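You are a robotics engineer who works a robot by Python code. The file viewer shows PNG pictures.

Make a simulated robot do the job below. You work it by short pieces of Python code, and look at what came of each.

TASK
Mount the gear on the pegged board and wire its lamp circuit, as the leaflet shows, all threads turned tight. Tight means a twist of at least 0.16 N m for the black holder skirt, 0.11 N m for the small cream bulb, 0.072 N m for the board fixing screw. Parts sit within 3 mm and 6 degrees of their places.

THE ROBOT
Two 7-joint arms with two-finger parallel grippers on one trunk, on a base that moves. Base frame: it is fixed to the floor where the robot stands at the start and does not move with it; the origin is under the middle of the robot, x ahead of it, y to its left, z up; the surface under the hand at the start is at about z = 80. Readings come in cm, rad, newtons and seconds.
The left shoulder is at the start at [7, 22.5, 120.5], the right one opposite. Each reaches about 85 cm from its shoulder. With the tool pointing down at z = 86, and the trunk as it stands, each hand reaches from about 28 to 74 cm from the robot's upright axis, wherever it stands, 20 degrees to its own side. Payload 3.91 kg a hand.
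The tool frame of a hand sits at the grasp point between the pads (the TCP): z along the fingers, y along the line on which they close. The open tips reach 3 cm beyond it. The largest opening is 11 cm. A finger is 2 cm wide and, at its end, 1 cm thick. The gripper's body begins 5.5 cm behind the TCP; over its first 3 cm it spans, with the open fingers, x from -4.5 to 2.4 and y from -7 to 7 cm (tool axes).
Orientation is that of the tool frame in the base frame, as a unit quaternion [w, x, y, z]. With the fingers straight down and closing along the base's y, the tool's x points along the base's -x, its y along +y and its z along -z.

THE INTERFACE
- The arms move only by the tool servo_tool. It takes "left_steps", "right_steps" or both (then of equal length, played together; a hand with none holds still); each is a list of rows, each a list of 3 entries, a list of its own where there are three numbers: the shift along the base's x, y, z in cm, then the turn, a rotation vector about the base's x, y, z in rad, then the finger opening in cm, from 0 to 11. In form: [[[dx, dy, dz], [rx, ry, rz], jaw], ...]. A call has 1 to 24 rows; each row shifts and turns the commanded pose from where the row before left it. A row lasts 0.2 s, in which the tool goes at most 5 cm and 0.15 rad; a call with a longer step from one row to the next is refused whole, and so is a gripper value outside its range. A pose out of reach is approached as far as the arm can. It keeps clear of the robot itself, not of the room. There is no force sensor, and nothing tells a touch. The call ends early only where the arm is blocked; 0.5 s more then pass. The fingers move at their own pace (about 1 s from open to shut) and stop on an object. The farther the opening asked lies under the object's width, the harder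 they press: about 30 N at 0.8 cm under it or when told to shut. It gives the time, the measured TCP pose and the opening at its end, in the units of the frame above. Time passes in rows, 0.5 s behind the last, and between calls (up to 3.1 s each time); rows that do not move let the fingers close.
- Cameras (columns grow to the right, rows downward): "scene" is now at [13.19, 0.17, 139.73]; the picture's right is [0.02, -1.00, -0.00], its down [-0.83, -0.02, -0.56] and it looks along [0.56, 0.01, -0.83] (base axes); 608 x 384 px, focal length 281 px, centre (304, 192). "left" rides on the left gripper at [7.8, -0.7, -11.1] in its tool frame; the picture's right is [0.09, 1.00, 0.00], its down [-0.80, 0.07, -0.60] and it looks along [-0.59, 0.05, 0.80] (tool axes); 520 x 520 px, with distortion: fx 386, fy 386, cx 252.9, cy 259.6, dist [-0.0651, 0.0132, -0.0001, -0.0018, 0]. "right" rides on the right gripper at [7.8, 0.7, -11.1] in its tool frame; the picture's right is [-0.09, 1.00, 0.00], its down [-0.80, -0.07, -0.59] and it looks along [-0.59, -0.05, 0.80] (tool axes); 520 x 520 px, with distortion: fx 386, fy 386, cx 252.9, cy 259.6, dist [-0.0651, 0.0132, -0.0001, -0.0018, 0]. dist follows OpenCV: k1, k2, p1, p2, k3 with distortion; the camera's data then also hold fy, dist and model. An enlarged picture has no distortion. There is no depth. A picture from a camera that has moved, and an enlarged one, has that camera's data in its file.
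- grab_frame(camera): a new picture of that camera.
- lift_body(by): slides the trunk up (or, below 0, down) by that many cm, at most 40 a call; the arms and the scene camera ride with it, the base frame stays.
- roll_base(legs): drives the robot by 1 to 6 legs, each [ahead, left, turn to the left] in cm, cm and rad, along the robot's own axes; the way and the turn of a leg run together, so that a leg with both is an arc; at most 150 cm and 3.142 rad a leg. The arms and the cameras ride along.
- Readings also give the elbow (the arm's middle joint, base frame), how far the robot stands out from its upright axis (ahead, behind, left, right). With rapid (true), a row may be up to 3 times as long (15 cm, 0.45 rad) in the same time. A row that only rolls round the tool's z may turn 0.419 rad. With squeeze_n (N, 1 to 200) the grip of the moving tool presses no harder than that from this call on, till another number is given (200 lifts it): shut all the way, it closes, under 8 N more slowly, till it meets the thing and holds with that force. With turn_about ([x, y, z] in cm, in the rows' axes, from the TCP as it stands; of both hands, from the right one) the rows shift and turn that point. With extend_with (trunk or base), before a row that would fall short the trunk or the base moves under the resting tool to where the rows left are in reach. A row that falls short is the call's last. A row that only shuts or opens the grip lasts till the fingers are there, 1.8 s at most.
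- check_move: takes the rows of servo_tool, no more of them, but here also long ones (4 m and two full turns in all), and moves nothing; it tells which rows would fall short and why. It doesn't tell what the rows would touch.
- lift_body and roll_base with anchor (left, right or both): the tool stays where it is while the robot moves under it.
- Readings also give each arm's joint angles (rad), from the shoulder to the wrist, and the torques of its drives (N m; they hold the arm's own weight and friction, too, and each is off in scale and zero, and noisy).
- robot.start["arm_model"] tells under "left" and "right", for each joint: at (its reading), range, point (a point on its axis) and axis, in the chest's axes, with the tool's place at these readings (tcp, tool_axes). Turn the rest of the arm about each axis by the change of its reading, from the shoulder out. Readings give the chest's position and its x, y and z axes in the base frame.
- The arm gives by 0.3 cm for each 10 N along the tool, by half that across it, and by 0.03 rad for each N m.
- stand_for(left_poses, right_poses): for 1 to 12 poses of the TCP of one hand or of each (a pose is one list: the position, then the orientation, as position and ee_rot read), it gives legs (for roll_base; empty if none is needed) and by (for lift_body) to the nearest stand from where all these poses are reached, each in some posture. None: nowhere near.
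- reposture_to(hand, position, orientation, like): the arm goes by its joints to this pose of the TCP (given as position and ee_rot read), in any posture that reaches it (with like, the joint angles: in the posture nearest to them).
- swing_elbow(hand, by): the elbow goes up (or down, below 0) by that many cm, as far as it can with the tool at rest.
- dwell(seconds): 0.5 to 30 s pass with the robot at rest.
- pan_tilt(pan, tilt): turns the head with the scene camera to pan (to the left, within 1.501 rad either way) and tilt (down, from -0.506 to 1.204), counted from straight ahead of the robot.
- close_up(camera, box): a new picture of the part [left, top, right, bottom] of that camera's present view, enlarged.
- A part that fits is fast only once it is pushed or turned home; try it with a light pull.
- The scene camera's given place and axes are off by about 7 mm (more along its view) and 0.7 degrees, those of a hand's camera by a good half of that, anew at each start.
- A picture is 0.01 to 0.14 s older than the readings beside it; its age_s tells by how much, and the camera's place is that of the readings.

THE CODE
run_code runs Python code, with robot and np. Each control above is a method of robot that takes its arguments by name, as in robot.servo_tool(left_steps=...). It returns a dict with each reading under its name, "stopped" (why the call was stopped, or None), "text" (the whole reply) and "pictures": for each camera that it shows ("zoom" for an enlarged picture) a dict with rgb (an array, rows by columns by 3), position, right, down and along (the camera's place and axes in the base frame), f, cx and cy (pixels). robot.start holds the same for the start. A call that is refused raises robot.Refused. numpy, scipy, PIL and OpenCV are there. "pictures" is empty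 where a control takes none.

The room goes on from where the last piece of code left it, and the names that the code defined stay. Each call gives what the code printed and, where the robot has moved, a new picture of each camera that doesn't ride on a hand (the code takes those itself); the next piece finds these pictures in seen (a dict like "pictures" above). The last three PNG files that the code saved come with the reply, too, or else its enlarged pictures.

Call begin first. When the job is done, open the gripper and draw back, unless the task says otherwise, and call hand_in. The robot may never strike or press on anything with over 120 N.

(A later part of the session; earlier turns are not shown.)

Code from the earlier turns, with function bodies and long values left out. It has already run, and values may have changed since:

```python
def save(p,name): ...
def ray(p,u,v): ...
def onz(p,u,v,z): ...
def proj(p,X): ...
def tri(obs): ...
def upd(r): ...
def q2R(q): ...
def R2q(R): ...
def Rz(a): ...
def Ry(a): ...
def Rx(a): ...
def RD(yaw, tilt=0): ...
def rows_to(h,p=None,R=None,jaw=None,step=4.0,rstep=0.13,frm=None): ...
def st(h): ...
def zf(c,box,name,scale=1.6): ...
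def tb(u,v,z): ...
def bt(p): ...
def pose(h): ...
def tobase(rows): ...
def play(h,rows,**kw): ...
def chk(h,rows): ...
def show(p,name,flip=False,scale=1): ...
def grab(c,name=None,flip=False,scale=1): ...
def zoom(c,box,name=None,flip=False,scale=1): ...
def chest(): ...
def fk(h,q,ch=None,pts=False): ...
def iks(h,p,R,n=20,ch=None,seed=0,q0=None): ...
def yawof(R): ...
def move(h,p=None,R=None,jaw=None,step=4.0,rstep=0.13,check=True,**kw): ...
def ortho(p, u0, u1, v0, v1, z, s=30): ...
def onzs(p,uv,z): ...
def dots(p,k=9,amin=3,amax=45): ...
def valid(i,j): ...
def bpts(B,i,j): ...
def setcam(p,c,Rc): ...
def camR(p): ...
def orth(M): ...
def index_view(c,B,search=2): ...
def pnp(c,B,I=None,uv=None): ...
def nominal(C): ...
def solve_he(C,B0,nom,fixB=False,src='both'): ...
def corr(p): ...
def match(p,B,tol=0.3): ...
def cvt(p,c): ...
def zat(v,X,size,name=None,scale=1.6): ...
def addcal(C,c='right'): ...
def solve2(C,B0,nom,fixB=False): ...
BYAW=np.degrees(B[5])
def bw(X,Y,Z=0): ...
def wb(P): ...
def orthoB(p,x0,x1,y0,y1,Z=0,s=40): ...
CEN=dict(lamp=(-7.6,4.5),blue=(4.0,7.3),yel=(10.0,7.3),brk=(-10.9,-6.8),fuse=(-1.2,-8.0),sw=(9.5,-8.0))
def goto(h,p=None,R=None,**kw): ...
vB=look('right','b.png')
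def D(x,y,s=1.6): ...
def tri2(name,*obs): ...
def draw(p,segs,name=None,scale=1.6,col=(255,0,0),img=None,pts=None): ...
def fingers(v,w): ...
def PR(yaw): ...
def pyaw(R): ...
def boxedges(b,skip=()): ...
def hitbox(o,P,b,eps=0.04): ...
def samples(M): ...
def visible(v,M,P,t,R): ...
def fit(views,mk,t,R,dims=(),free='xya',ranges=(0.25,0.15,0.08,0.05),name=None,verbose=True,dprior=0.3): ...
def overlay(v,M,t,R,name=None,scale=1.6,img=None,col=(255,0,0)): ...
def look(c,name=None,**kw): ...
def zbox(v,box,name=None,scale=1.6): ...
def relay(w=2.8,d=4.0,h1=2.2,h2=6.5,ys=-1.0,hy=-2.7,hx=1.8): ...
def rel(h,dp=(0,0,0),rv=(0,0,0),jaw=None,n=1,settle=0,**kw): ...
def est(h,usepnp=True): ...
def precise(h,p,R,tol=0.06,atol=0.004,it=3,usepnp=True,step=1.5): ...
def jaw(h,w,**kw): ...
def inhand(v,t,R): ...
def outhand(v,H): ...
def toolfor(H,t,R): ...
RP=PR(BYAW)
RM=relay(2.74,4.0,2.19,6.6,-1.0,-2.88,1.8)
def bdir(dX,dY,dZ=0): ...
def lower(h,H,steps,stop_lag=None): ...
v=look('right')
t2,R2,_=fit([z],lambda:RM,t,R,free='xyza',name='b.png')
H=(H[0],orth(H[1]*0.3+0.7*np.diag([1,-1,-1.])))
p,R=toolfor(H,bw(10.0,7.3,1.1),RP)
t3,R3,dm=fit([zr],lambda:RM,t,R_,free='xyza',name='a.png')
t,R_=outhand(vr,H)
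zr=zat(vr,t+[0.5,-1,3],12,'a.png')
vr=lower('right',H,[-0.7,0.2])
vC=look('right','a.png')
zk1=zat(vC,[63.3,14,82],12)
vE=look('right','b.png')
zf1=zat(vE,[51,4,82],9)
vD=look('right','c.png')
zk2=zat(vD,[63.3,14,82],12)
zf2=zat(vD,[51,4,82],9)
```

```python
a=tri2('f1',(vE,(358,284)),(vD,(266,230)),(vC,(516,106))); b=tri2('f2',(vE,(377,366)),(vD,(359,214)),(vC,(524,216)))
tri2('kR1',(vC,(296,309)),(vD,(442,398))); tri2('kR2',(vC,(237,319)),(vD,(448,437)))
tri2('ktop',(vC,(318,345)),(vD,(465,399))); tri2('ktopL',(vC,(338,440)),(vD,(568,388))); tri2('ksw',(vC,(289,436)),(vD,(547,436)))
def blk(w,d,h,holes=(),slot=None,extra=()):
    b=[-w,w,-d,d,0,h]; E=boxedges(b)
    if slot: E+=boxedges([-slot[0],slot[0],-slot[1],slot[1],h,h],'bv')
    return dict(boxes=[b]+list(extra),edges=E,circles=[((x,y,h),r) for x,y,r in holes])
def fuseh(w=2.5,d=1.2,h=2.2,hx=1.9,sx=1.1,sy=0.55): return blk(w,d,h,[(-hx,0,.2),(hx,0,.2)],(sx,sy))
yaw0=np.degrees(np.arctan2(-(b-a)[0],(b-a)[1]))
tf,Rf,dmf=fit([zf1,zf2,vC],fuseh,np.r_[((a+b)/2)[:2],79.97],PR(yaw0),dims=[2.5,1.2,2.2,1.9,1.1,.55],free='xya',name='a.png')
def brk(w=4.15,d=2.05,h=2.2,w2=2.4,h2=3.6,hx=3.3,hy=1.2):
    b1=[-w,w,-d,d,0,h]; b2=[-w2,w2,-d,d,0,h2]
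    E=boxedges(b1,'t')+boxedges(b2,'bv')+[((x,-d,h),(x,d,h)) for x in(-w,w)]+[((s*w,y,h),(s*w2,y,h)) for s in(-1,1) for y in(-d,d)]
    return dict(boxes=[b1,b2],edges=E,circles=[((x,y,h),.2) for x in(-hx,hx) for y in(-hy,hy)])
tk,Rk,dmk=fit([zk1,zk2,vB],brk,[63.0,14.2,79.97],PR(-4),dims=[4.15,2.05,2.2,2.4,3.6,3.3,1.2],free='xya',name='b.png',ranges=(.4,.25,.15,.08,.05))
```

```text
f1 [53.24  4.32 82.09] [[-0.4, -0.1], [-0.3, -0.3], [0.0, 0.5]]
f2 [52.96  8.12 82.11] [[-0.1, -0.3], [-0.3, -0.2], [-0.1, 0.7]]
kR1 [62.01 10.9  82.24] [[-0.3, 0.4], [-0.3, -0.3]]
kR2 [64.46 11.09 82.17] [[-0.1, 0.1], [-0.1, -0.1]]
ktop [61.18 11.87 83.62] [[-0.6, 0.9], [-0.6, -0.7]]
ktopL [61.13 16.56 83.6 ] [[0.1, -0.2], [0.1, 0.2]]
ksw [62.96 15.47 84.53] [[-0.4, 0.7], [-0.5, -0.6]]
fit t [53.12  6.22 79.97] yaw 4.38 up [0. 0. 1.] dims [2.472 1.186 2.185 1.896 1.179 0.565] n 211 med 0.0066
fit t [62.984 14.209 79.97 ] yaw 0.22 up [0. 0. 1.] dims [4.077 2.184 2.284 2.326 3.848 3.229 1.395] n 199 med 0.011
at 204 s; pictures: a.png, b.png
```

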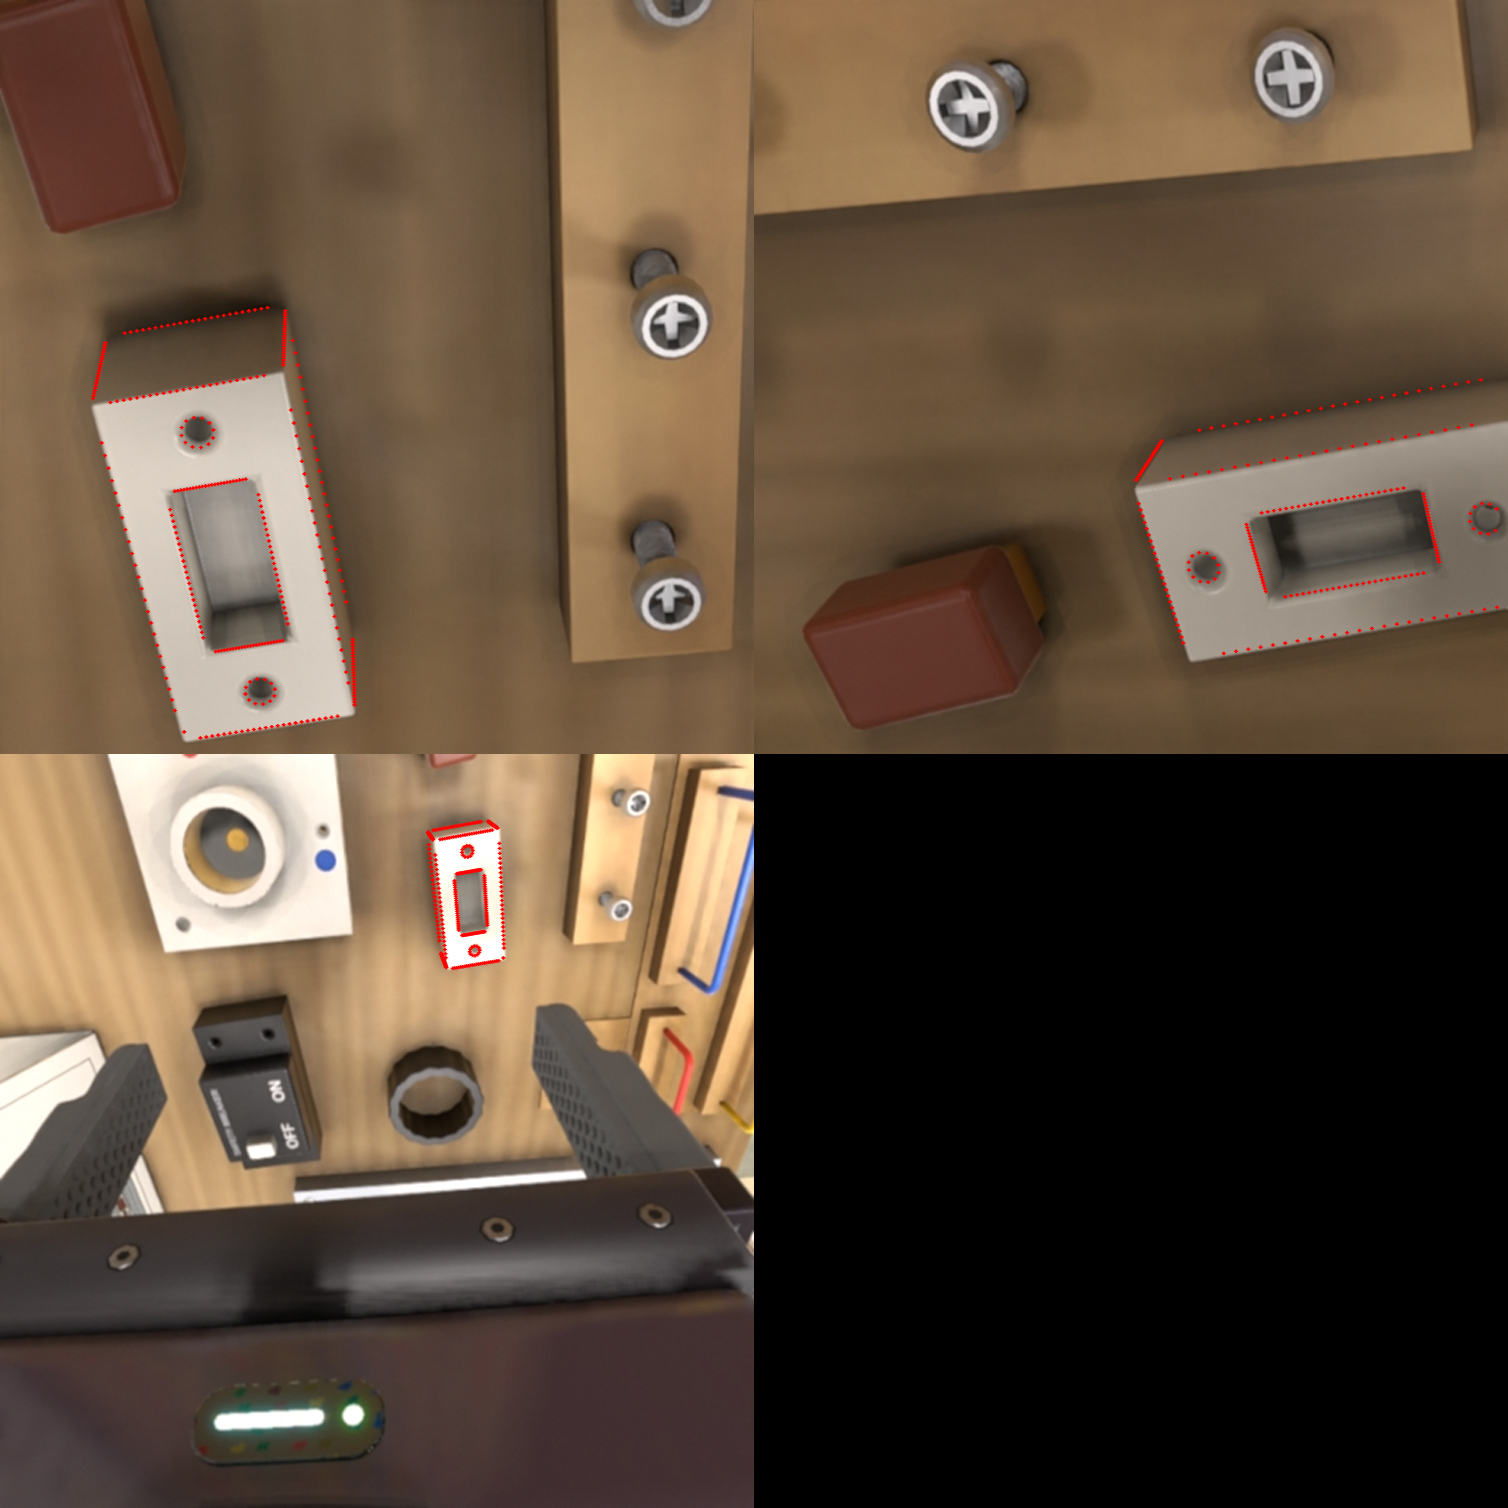

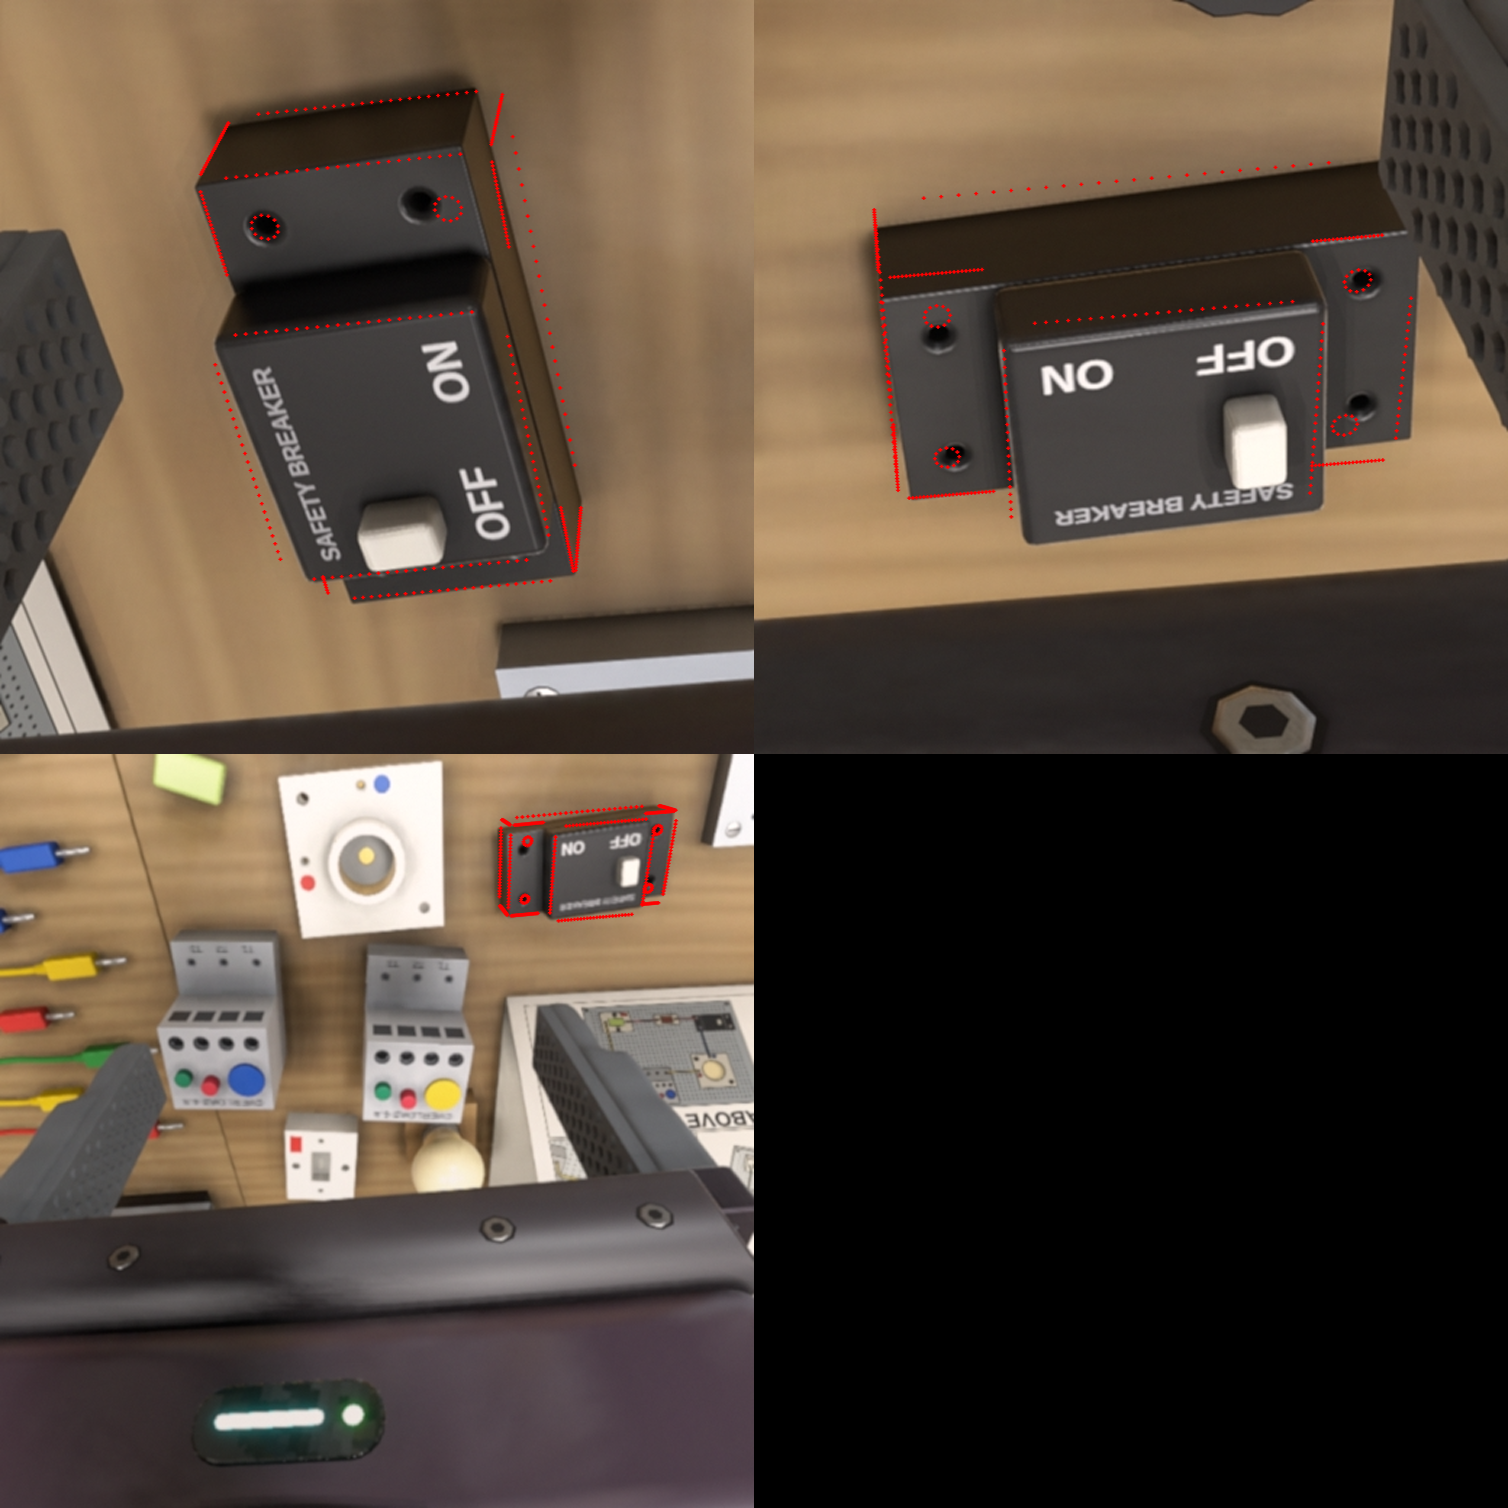

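```python
tk,Rk,dmk=fit([zk1,zk2,vB],brk,[63.05,14.25,79.97],PR(3),dims=[4.15,2.05,2.2,2.4,3.7,3.3,1.2],free='xya',name='c.png',ranges=(.2,.15,.08,.05))
ZT=79.97
FM=fuseh(2.48,1.19,2.2,1.9,1.18,.565)
def pick(M,t,R,off,ztip,yawrel,open_w,size,hover=6,squeeze=200,h='right',lift=9):
    g=t+R@np.array([off[0],off[1],0]); Rg=RD(yawrel+pyaw(R)); zg=ZT+ztip+3
    move(h,[g[0],g[1],zg+hover+3],Rg,jaw=open_w); move(h,[g[0],g[1],zg+hover-2],Rg,step=2); upd(robot.dwell(seconds=0.5))
    v=look(h,verbose=False); z=zat(v,t+[0,0,1],size); t,R,_=fit([z],lambda:M,t,R,free='xya')
    g=t+R@np.array([off[0],off[1],0]); Rg=RD(yawrel+pyaw(R))
    v=precise(h,[g[0],g[1],zg],Rg,it=2,tol=0.08,atol=0.008,step=1)
    jaw(h,0,squeeze_n=squeeze)
    v=look(h); z=zat(v,t+[0,0,1],size); t1,R1,_=fit([z],lambda:M,t,R,free='xya',name='a.png'); H=inhand(v,t1,R1); print(H)
    rel(h,[0,0,2],n=3); rel(h,[0,0,lift],n=4,settle=1)
    v=look(h); t,R=outhand(v,H); z=zat(v,t+[0,0,1],size)
    t2,R2,_=fit([z],lambda:M,t,R,free='xyza',name='b.png'); H2=inhand(v,t2,R2); print(H2)
    return H2
H=pick(FM,tf,Rf,(0,0),0.6,90,4.2,7)
```

```text
fit t [63.018 14.3   79.97 ] yaw 3.25 up [0. 0. 1.] dims [4.145 2.024 2.227 2.397 3.667 3.317 1.195] n 269 med 0.0059
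fit t [53.144  6.138 79.97 ] yaw 4.22 up [0. 0. 1.] dims [] n 122 med 0.0052
right precise err [-0.082  0.036 -0.099] [ 0.006 -0.003 -0.003] pnp False it 2
width 2.35
right tool [53.244  6.104 83.629] yaw 94.06 z [-0.004 -0.006 -1.   ] w 2.35
fit t [53.235  6.225 79.97 ] yaw 3.64 up [0. 0. 1.] dims [] n 91 med 0.0061
(array([-0.144, -0.016,  3.658]), array([[ 1.   ,  0.007,  0.006],
       [ 0.007, -1.   ,  0.005],
       [ 0.006, -0.005, -1.   ]]))
right tool [53.273  6.119 94.731] yaw 93.93 z [-0.004 -0.005 -1.   ] w 2.35
fit t [53.281  6.245 91.077] yaw 3.17 up [-0.    -0.001  1.   ] dims [] n 80 med 0.0045
(array([-0.144, -0.033,  3.653]), array([[ 1.   ,  0.013,  0.006],
       [ 0.013, -1.   ,  0.005],
       [ 0.006, -0.005, -1.   ]]))
at 216 s; pictures: scene, c.png, a.png, b.png
```

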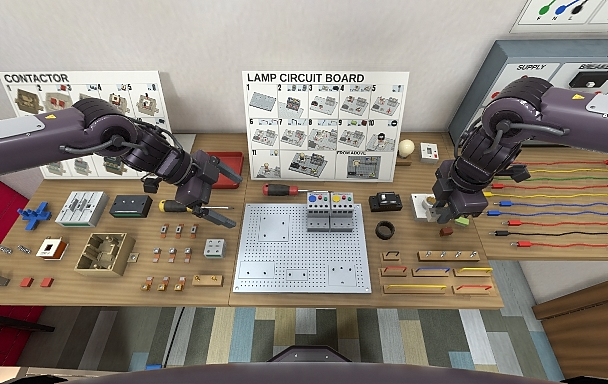

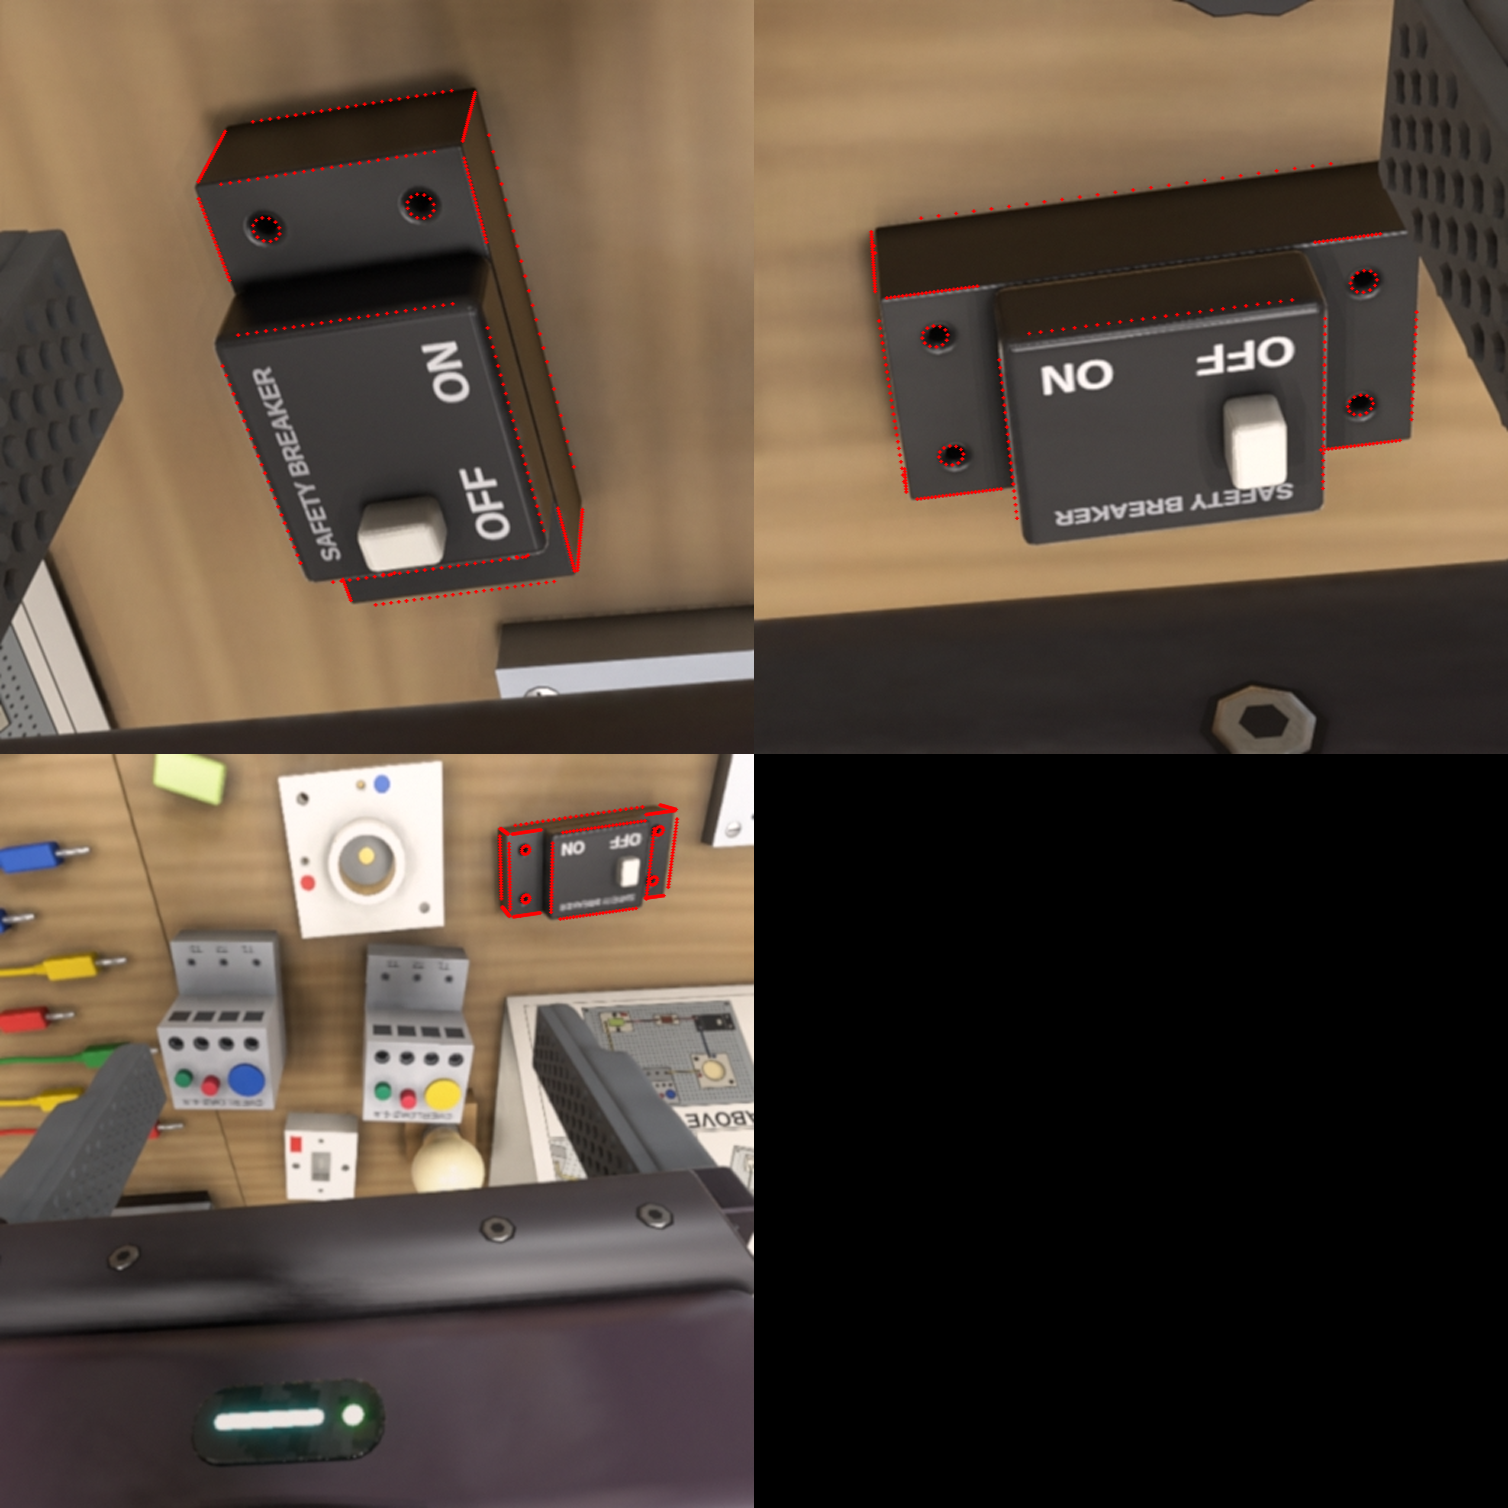

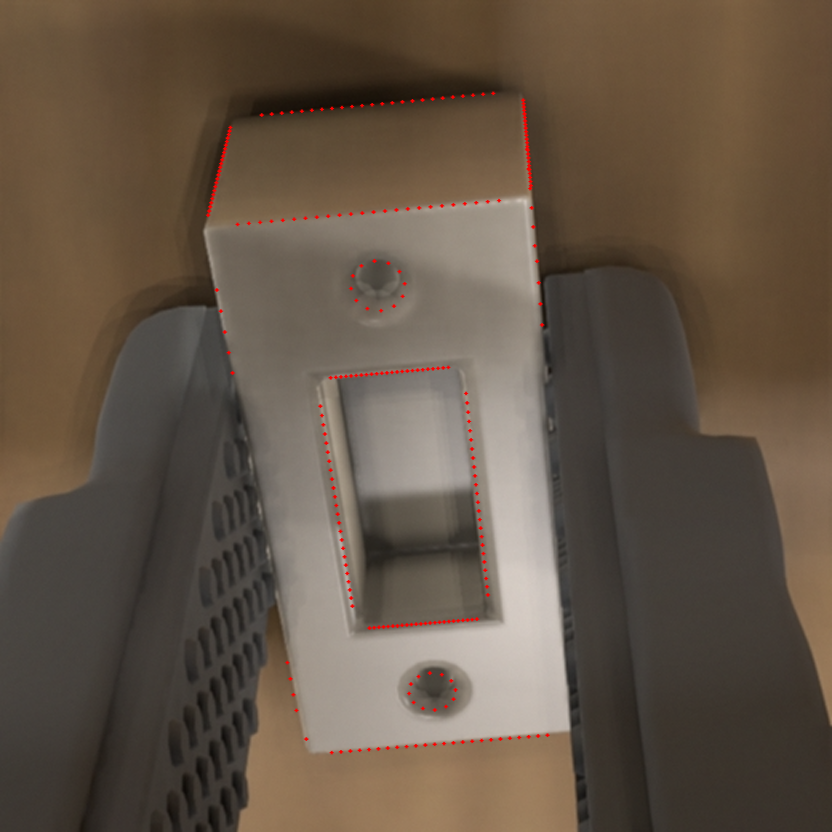

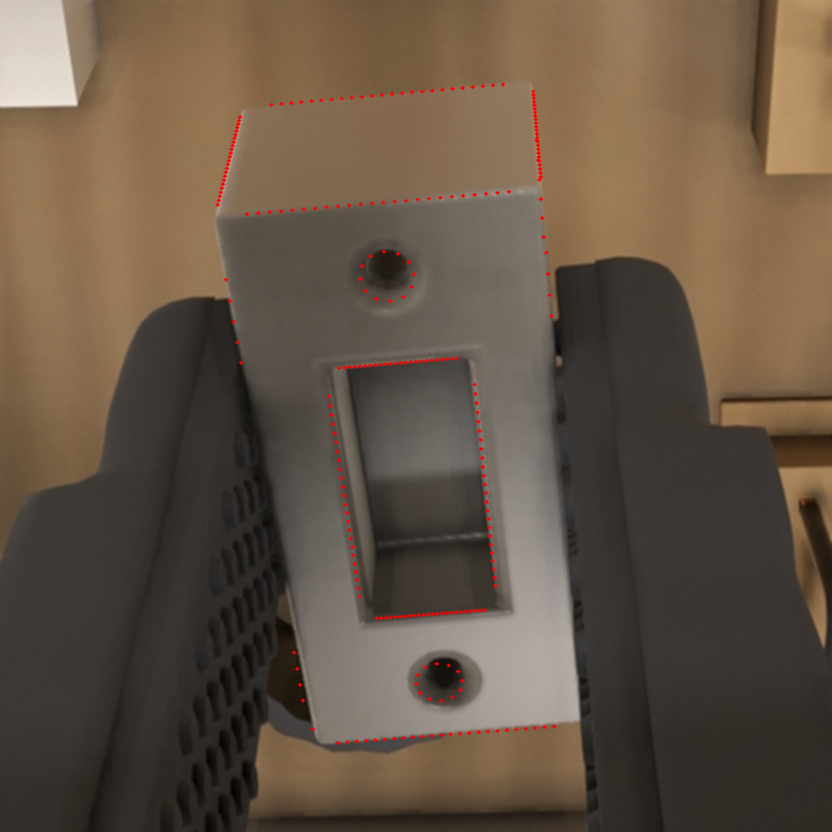

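```python
def align(M,H,XY,Z,size,RPt=None,left=True,h='right',name='a.png',free='xyza',hi=4):
    RPt=RP if RPt is None else RPt
    p,R=toolfor(H,bw(XY[0],XY[1],hi),RPt); z=pose(h)[0][2]
    move(h,[p[0],p[1],max(z,p[2])],R); move(h,p,R,step=2)
    p,R=toolfor(H,bw(XY[0],XY[1],Z+0.5),RPt); precise(h,p,R,it=1)
    p,R=toolfor(H,bw(XY[0],XY[1],Z),RPt); vr=precise(h,p,R,tol=0.04,it=2,atol=0.006)
    t,R_=outhand(vr,H); zs=[zat(vr,t+[0,0,1],size)]
    if left: vl=look('left' if h=='right' else 'right'); zs.append(zat(vl,t+[0,0,1],size))
    t3,R3,_=fit(zs,lambda:M,t,R_,free=free,name=name,ranges=(.15,.1,.06,.04)); H3=inhand(vr,t3,R3); print('board',wb(t3),'yaw',pyaw(R3)-BYAW,H3[0]); return H3
move('left',[46,62,97],RD(-90,35))
move('right',[48,14,96],RD(90))
H=align(FM,H,CEN['fuse'],1.1,8)
```

```text
right precise err [-0.007  0.048  0.065] [ 0.003 -0.    -0.001] pnp True it 1
right precise err [ 0.016 -0.027 -0.026] [-0.005 -0.     0.007] pnp True it 2
pnp n 258 rms 0.08 d [-0.031 -0.042 -0.088  0.001  0.001  0.001]
left tool [46.072 62.005 96.86 ] yaw -90.29 z [-0.002 -0.577 -0.817] w 11.0
fit t [43.013 38.618 82.46 ] yaw -0.4 up [ 0.    -0.005  1.   ] dims [] n 163 med 0.0072
board [-1.262 -8.045  1.096] yaw 0.2879953540393233 [-0.162 -0.004  3.685]
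at 226 s; pictures: scene, a.png
```

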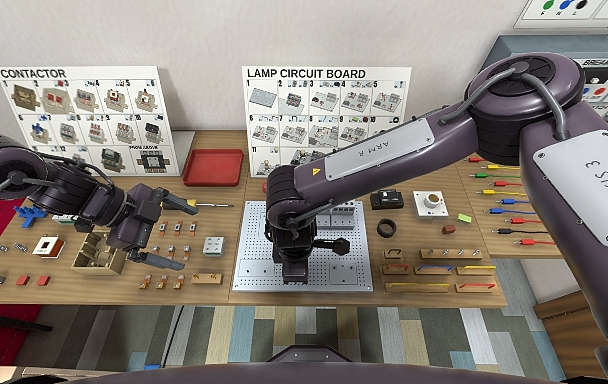

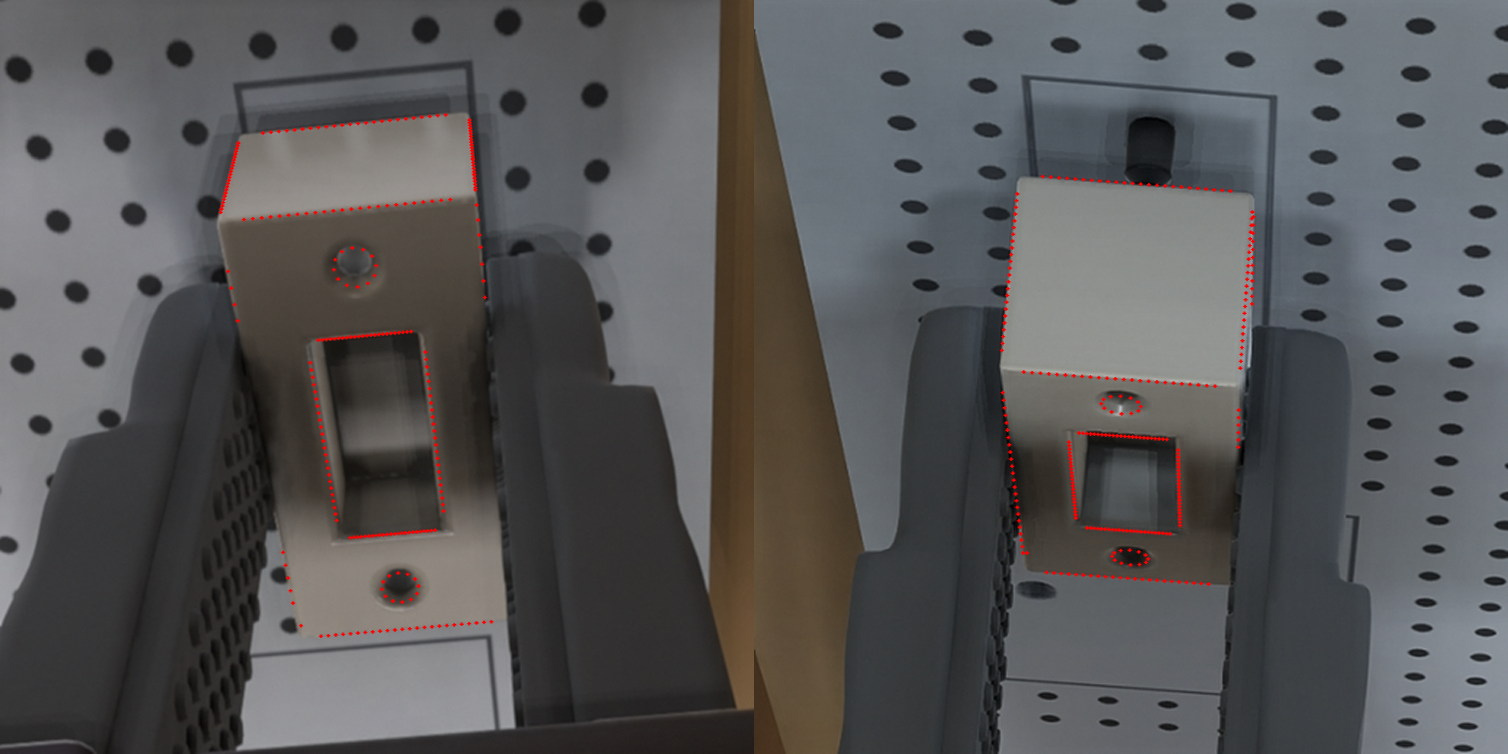

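```python
def seat(H,XY,steps,h='right',stop_lag=0.45,zfree=0.55,gain=0.7,zref=0):
    v=est(h); b=wb(outhand(v,H)[0]); z0=b[2]; c=0
    for dz in steps:
        d=bdir(*(gain*(np.array(XY)-b[:2]))) if b[2]-zref>zfree else np.zeros(3)
        r=rel(h,d+[0,0,-dz],n=max(1,int(np.ceil(abs(dz)/0.25))),settle=1); c+=dz
        v=est(h); t,R=outhand(v,H); b=wb(t); lag=b[2]-(z0-c)
        print('cmd',round(z0-c,2),'at',b,'yaw',round(pyaw(R)-BYAW,2),'up',R[:2,2],'lag',round(lag,2),'pnp',v['pnp'],'w',r[h+'_grip_width'],'tq',r[h+'_joint torques'][:4])
        if r['stopped'] or (stop_lag and lag>stop_lag): break
    return v,lag
def verify(M,H,vr,size,left=True,name='a.png',h='right',free='xyza'):
    t,R_=outhand(vr,H); zs=[zat(vr,t+[0,0,1],size)]
    if left: vl=look('left' if h=='right' else 'right',verbose=False); zs.append(zat(vl,t+[0,0,1],size))
    t3,R3,_=fit(zs,lambda:M,t,R_,free=free,name=name); print('board',wb(t3),'yaw',pyaw(R3)-BYAW,'inhand',inhand(vr,t3,R3)[0])
vr,lag=seat(H,CEN['fuse'],[0.2,0.2,0.3,0.3,0.25,0.25,0.25]); verify(FM,H,vr,8)
```

```text
cmd 0.9 at [-1.149 -7.939  0.872] yaw 0.26 up [ 0.    -0.004] lag -0.02 pnp True w 2.35 tq [13.85, -0.01, 6.62, 1.63]
cmd 0.7 at [-1.253 -8.039  0.691] yaw 0.28 up [-0.    -0.004] lag -0.0 pnp True w 2.35 tq [13.85, 0.0, 6.85, 1.63]
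cmd 0.4 at [-1.182 -8.015  0.345] yaw 0.27 up [ 0.001 -0.005] lag -0.05 pnp True w 2.35 tq [14.74, 0.73, 7.1, 2.42]
cmd 0.1 at [-1.182 -8.015  0.123] yaw 0.29 up [ 0.001 -0.005] lag 0.03 pnp True w 2.35 tq [13.77, -0.02, 6.69, 2.11]
cmd -0.15 at [-1.212 -7.994 -0.026] yaw 0.28 up [-0.002 -0.005] lag 0.13 pnp True w 2.35 tq [13.41, 0.76, 5.99, 2.55]
cmd -0.4 at [-1.212 -7.995 -0.025] yaw 0.29 up [-0.002 -0.005] lag 0.38 pnp True w 2.35 tq [10.89, -0.23, 4.31, 1.75]
cmd -0.65 at [-1.213 -7.994 -0.026] yaw 0.28 up [-0.002 -0.006] lag 0.63 pnp True w 2.35 tq [10.0, 0.83, 2.9, 1.8]
fit t [43.063 38.578 81.325] yaw -0.38 up [-0.002 -0.006  1.   ] dims [] n 179 med 0.0108
board [-1.222 -7.994 -0.04 ] yaw 0.3145015361663403 inhand [-0.172 -0.004  3.699]
at 230 s; pictures: scene, a.png
```

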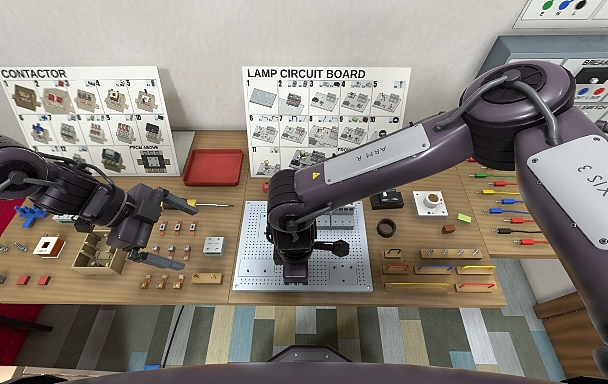

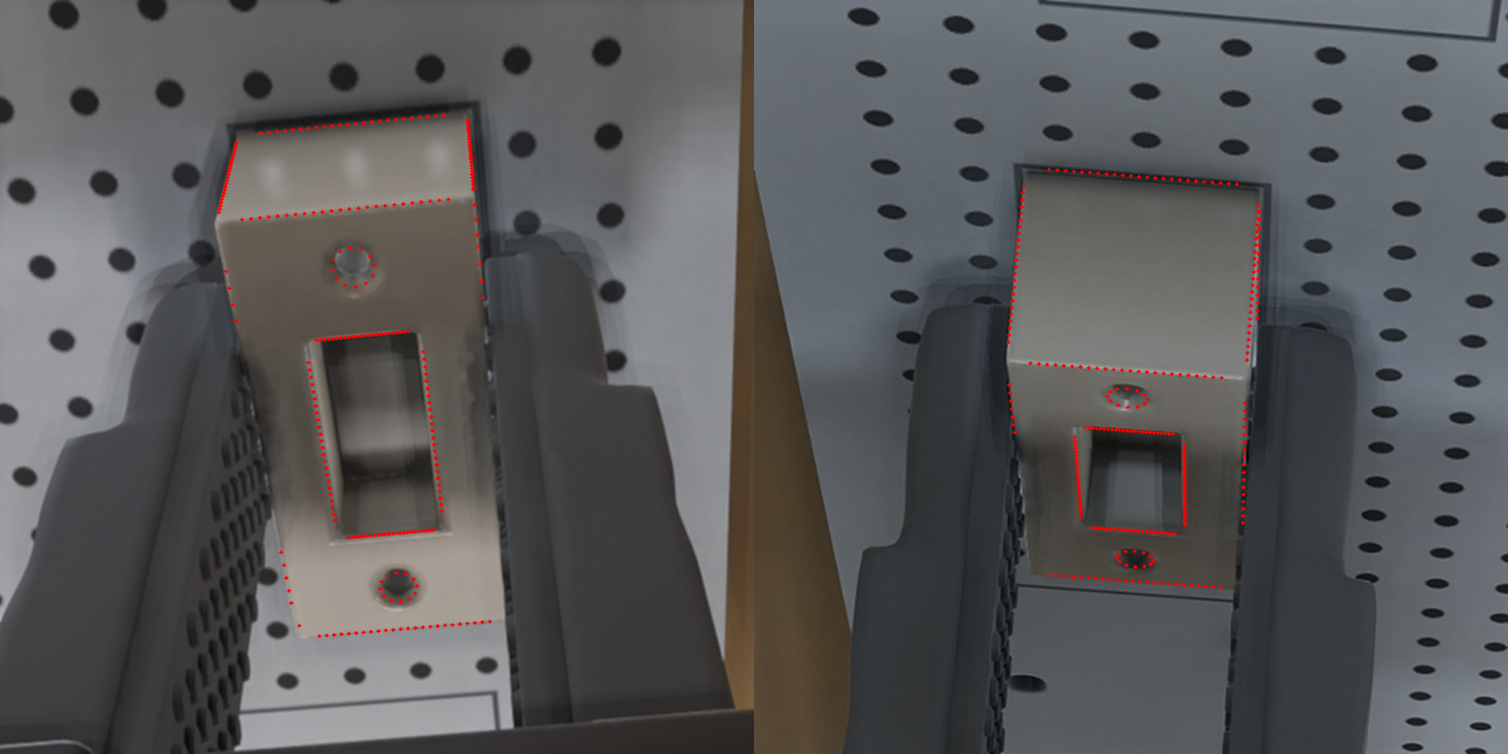

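```python
def pulltest(H,lag,h='right',amt=0.2):
    z0=wb(outhand(est(h),H)[0])[2]; rel(h,[0,0,lag+amt],n=3,settle=1); z1=wb(outhand(est(h),H)[0])[2]; print('pull: moved',round(z1-z0,3)); rel(h,[0,0,-amt],settle=1); return z1-z0
pulltest(H,lag); jaw('right',4.2); rel('right',[0,0,11],n=4)
KM=brk(4.15,2.03,2.2,2.4,3.67,3.3,1.2)
move('right',[55,16,96],RD(92))
H=pick(KM,tk,Rk,(0,0),0.9,90,6.0,11)
```

```text
pull: moved 0.001
width 4.27
fit t [63.119 14.329 79.97 ] yaw 3.18 up [0. 0. 1.] dims [] n 94 med 0.0094
right precise err [-0.168 -0.04  -0.024] [-0.003 -0.003 -0.003] pnp False it 2
width 4.08
right tool [63.26  14.417 83.824] yaw 93.3 z [-0.004 -0.    -1.   ] w 4.08
fit t [63.228 14.434 79.97 ] yaw 4.17 up [0. 0. 1.] dims [] n 60 med 0.005
(array([-0.02 ,  0.014,  3.854]), array([[ 1.   , -0.015,  0.   ],
       [-0.015, -1.   ,  0.004],
       [ 0.   , -0.004, -1.   ]]))
pnp n 73 rms 0.08 d [ 0.01   0.01  -0.011 -0.001 -0.     0.001]
right tool [63.234 14.428 94.811] yaw 93.39 z [-0.006 -0.002 -1.   ] w 4.08
fit t [63.218 14.442 90.799] yaw 3.81 up [0.002 0.001 1.   ] dims [] n 66 med 0.0061
(array([-0.021, -0.01 ,  4.012]), array([[ 1.   , -0.007,  0.   ],
       [-0.007, -1.   ,  0.004],
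       [ 0.   , -0.004, -1.   ]]))
at 246 s; pictures: scene, a.png, b.png
```

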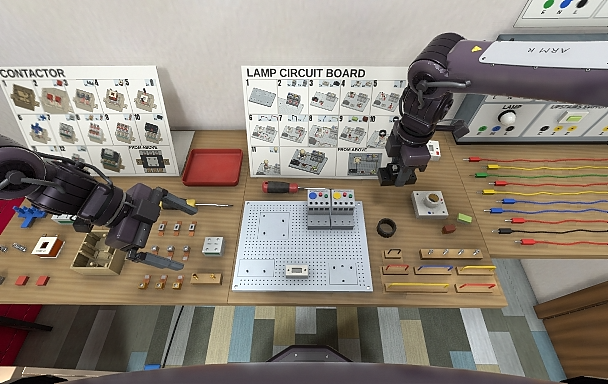

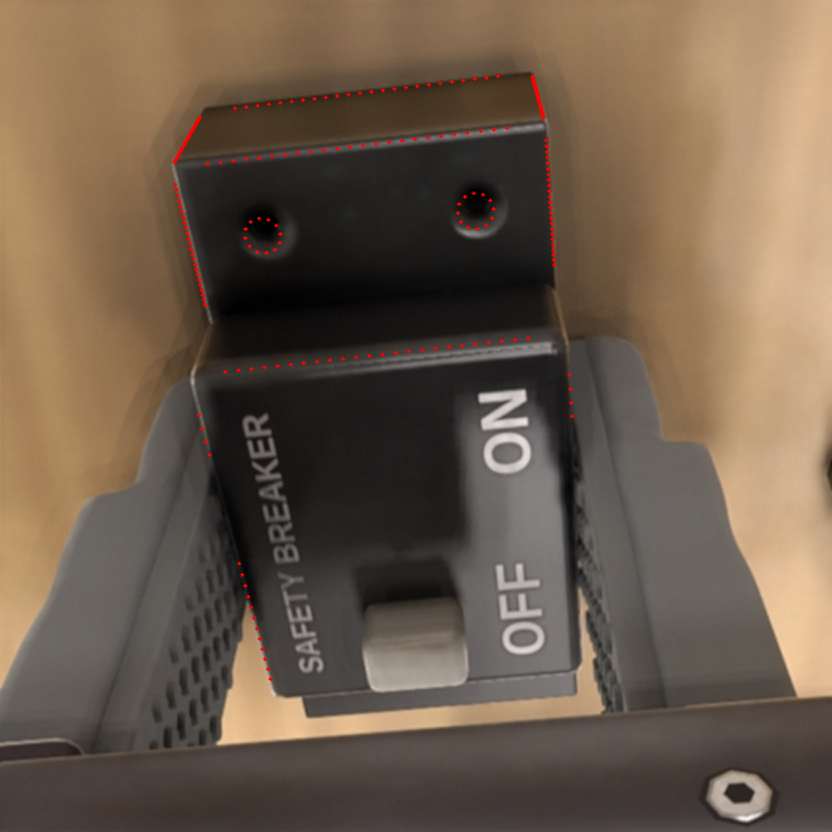

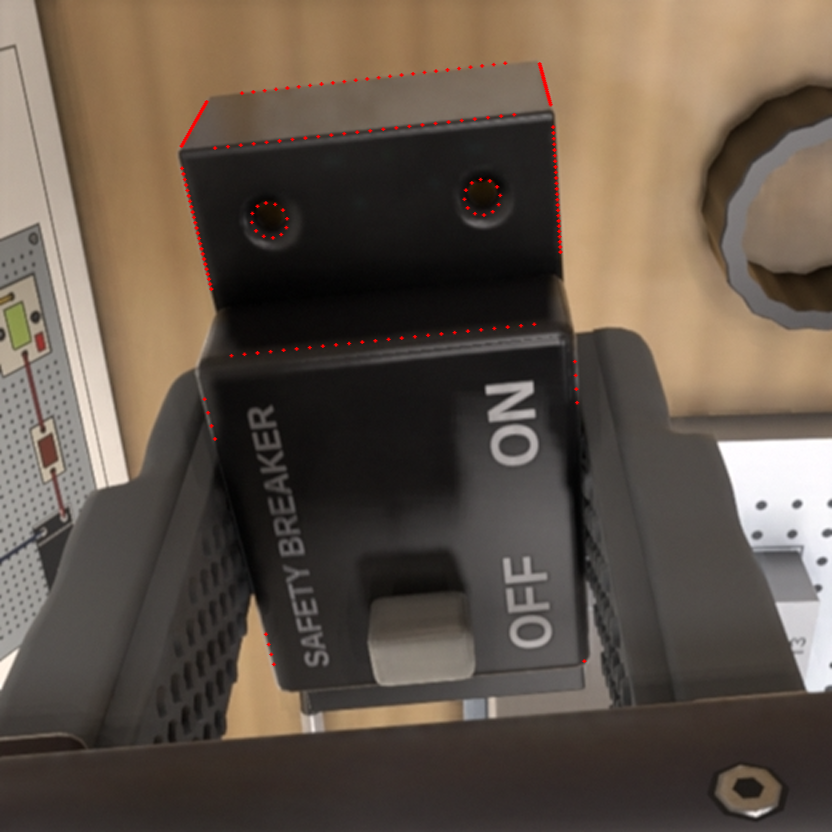

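```python
move('left',[45,68,97],RD(-90,30))
move('right',[47,17,96],RD(90))
H=align(KM,H,CEN['brk'],1.1,12); st('right')
```

```text
right precise err [-0.003  0.023 -0.006] [ 0.003  0.003 -0.003] pnp True it 1
right precise err [-0.071  0.017 -0.083] [-0.001  0.     0.004] pnp True it 2
pnp n 111 rms 0.09 d [ 0.031  0.032 -0.033 -0.001 -0.001 -0.   ]
left tool [44.942 68.124 96.901] yaw -90.26 z [-0.003 -0.5   -0.866] w 11.0
fit t [44.446 48.194 82.618] yaw -1.09 up [-0.    -0.001  1.   ] dims [] n 136 med 0.0039
board [-10.855  -6.727   1.254] yaw -0.3982164744463689 [ 0.012 -0.011  3.941]
right t 254.3 p [44.34 48.22 86.56] z [-0.004  0.001 -1.   ] yaw 88.7 w 4.08 q [ 1.5  -0.24 -2.04  1.39 -1.12  0.02  1.67] tq [13.94, 0.08, 6.87, 0.79, 0.14, 0.05, 0.0]
at 254 s; pictures: scene, a.png
```

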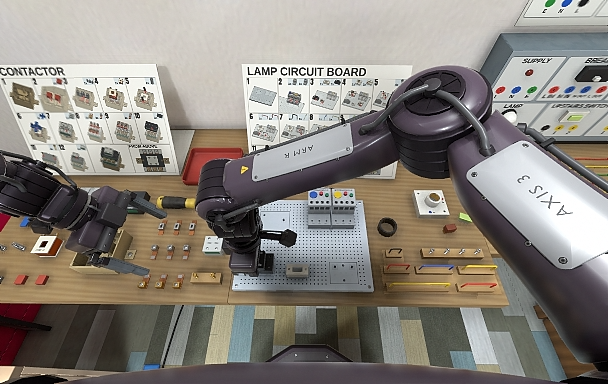

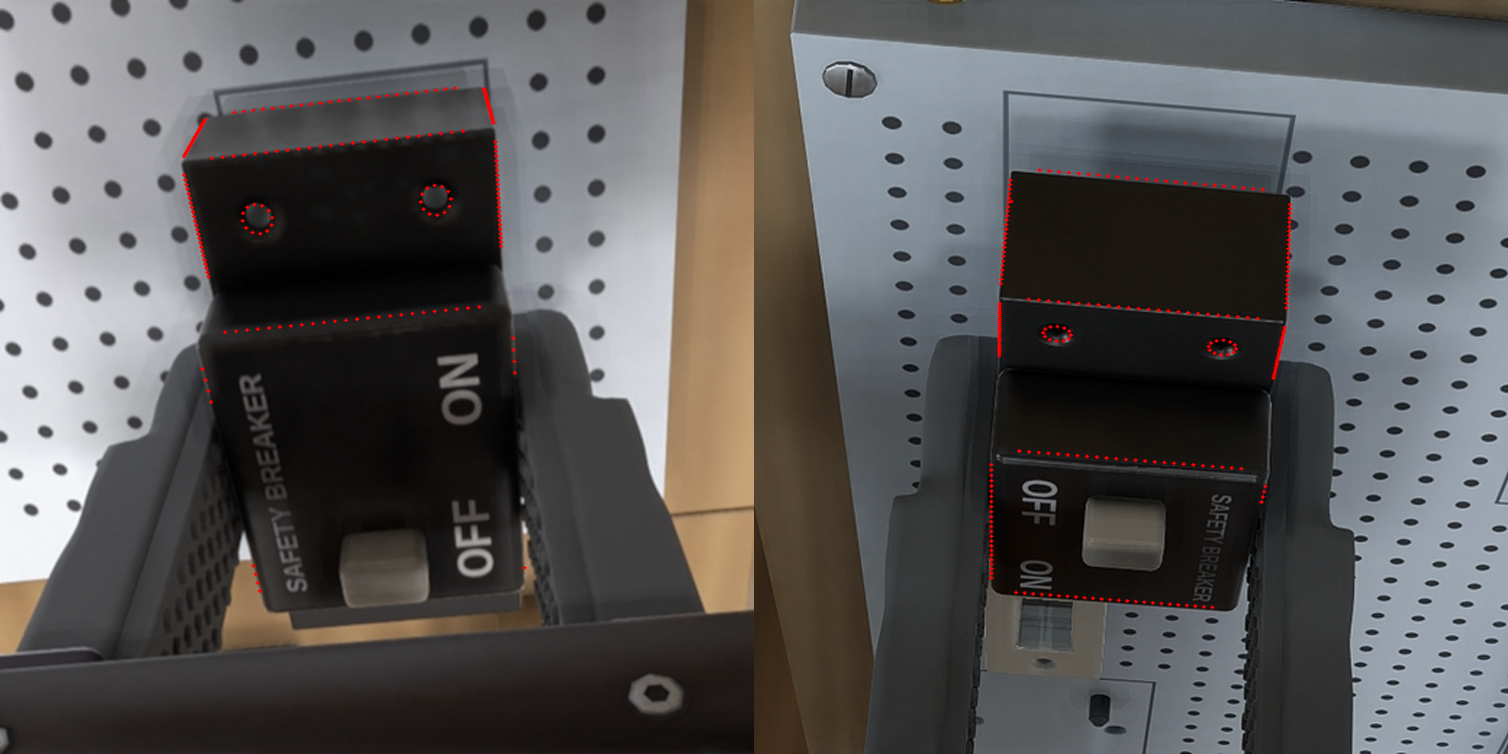

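```python
rel('right',[0,0,0],[0,0,0.006])
vr,lag=seat(H,CEN['brk'],[0.2,0.2,0.2,0.3,0.3,0.25,0.25,0.25],gain=0.5); verify(KM,H,vr,12)
```

```text
cmd 1.04 at [-10.959  -6.736   1.033] yaw 0.12 up [0.001 0.001] lag -0.01 pnp True w 4.08 tq [14.22, -0.5, 6.88, 0.71]
cmd 0.84 at [-10.85   -6.843   0.828] yaw 0.09 up [0.001 0.001] lag -0.01 pnp True w 4.08 tq [13.89, -0.65, 6.75, 0.71]
cmd 0.64 at [-10.852  -6.698   0.604] yaw 0.1 up [-0.     0.001] lag -0.04 pnp True w 4.08 tq [14.43, -0.21, 6.76, 1.08]
cmd 0.34 at [-10.927  -6.822   0.34 ] yaw 0.1 up [-0.     0.002] lag 0.0 pnp True w 4.08 tq [14.27, 0.22, 7.01, 1.2]
cmd 0.04 at [-10.896  -6.795  -0.028] yaw 0.1 up [-0.     0.001] lag -0.07 pnp True w 4.08 tq [14.3, -0.33, 7.96, 1.1]
cmd -0.21 at [-10.896  -6.795  -0.03 ] yaw 0.11 up [-0.     0.001] lag 0.18 pnp True w 4.08 tq [13.18, -0.95, 6.51, 0.76]
cmd -0.46 at [-10.896  -6.794  -0.03 ] yaw 0.1 up [-0.  0.] lag 0.43 pnp True w 4.08 tq [11.43, -1.05, 4.83, 0.72]
cmd -0.71 at [-10.897  -6.794  -0.031] yaw 0.09 up [-0.001  0.001] lag 0.68 pnp True w 4.08 tq [8.79, -1.01, 2.94, 0.58]
fit t [44.372 48.217 81.383] yaw -0.68 up [-0.001  0.001  1.   ] dims [] n 150 med 0.0048
board [-10.876  -6.801   0.018] yaw 0.009069085203109117 inhand [ 0.033 -0.004  3.892]
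at 259 s; pictures: scene, a.png
```

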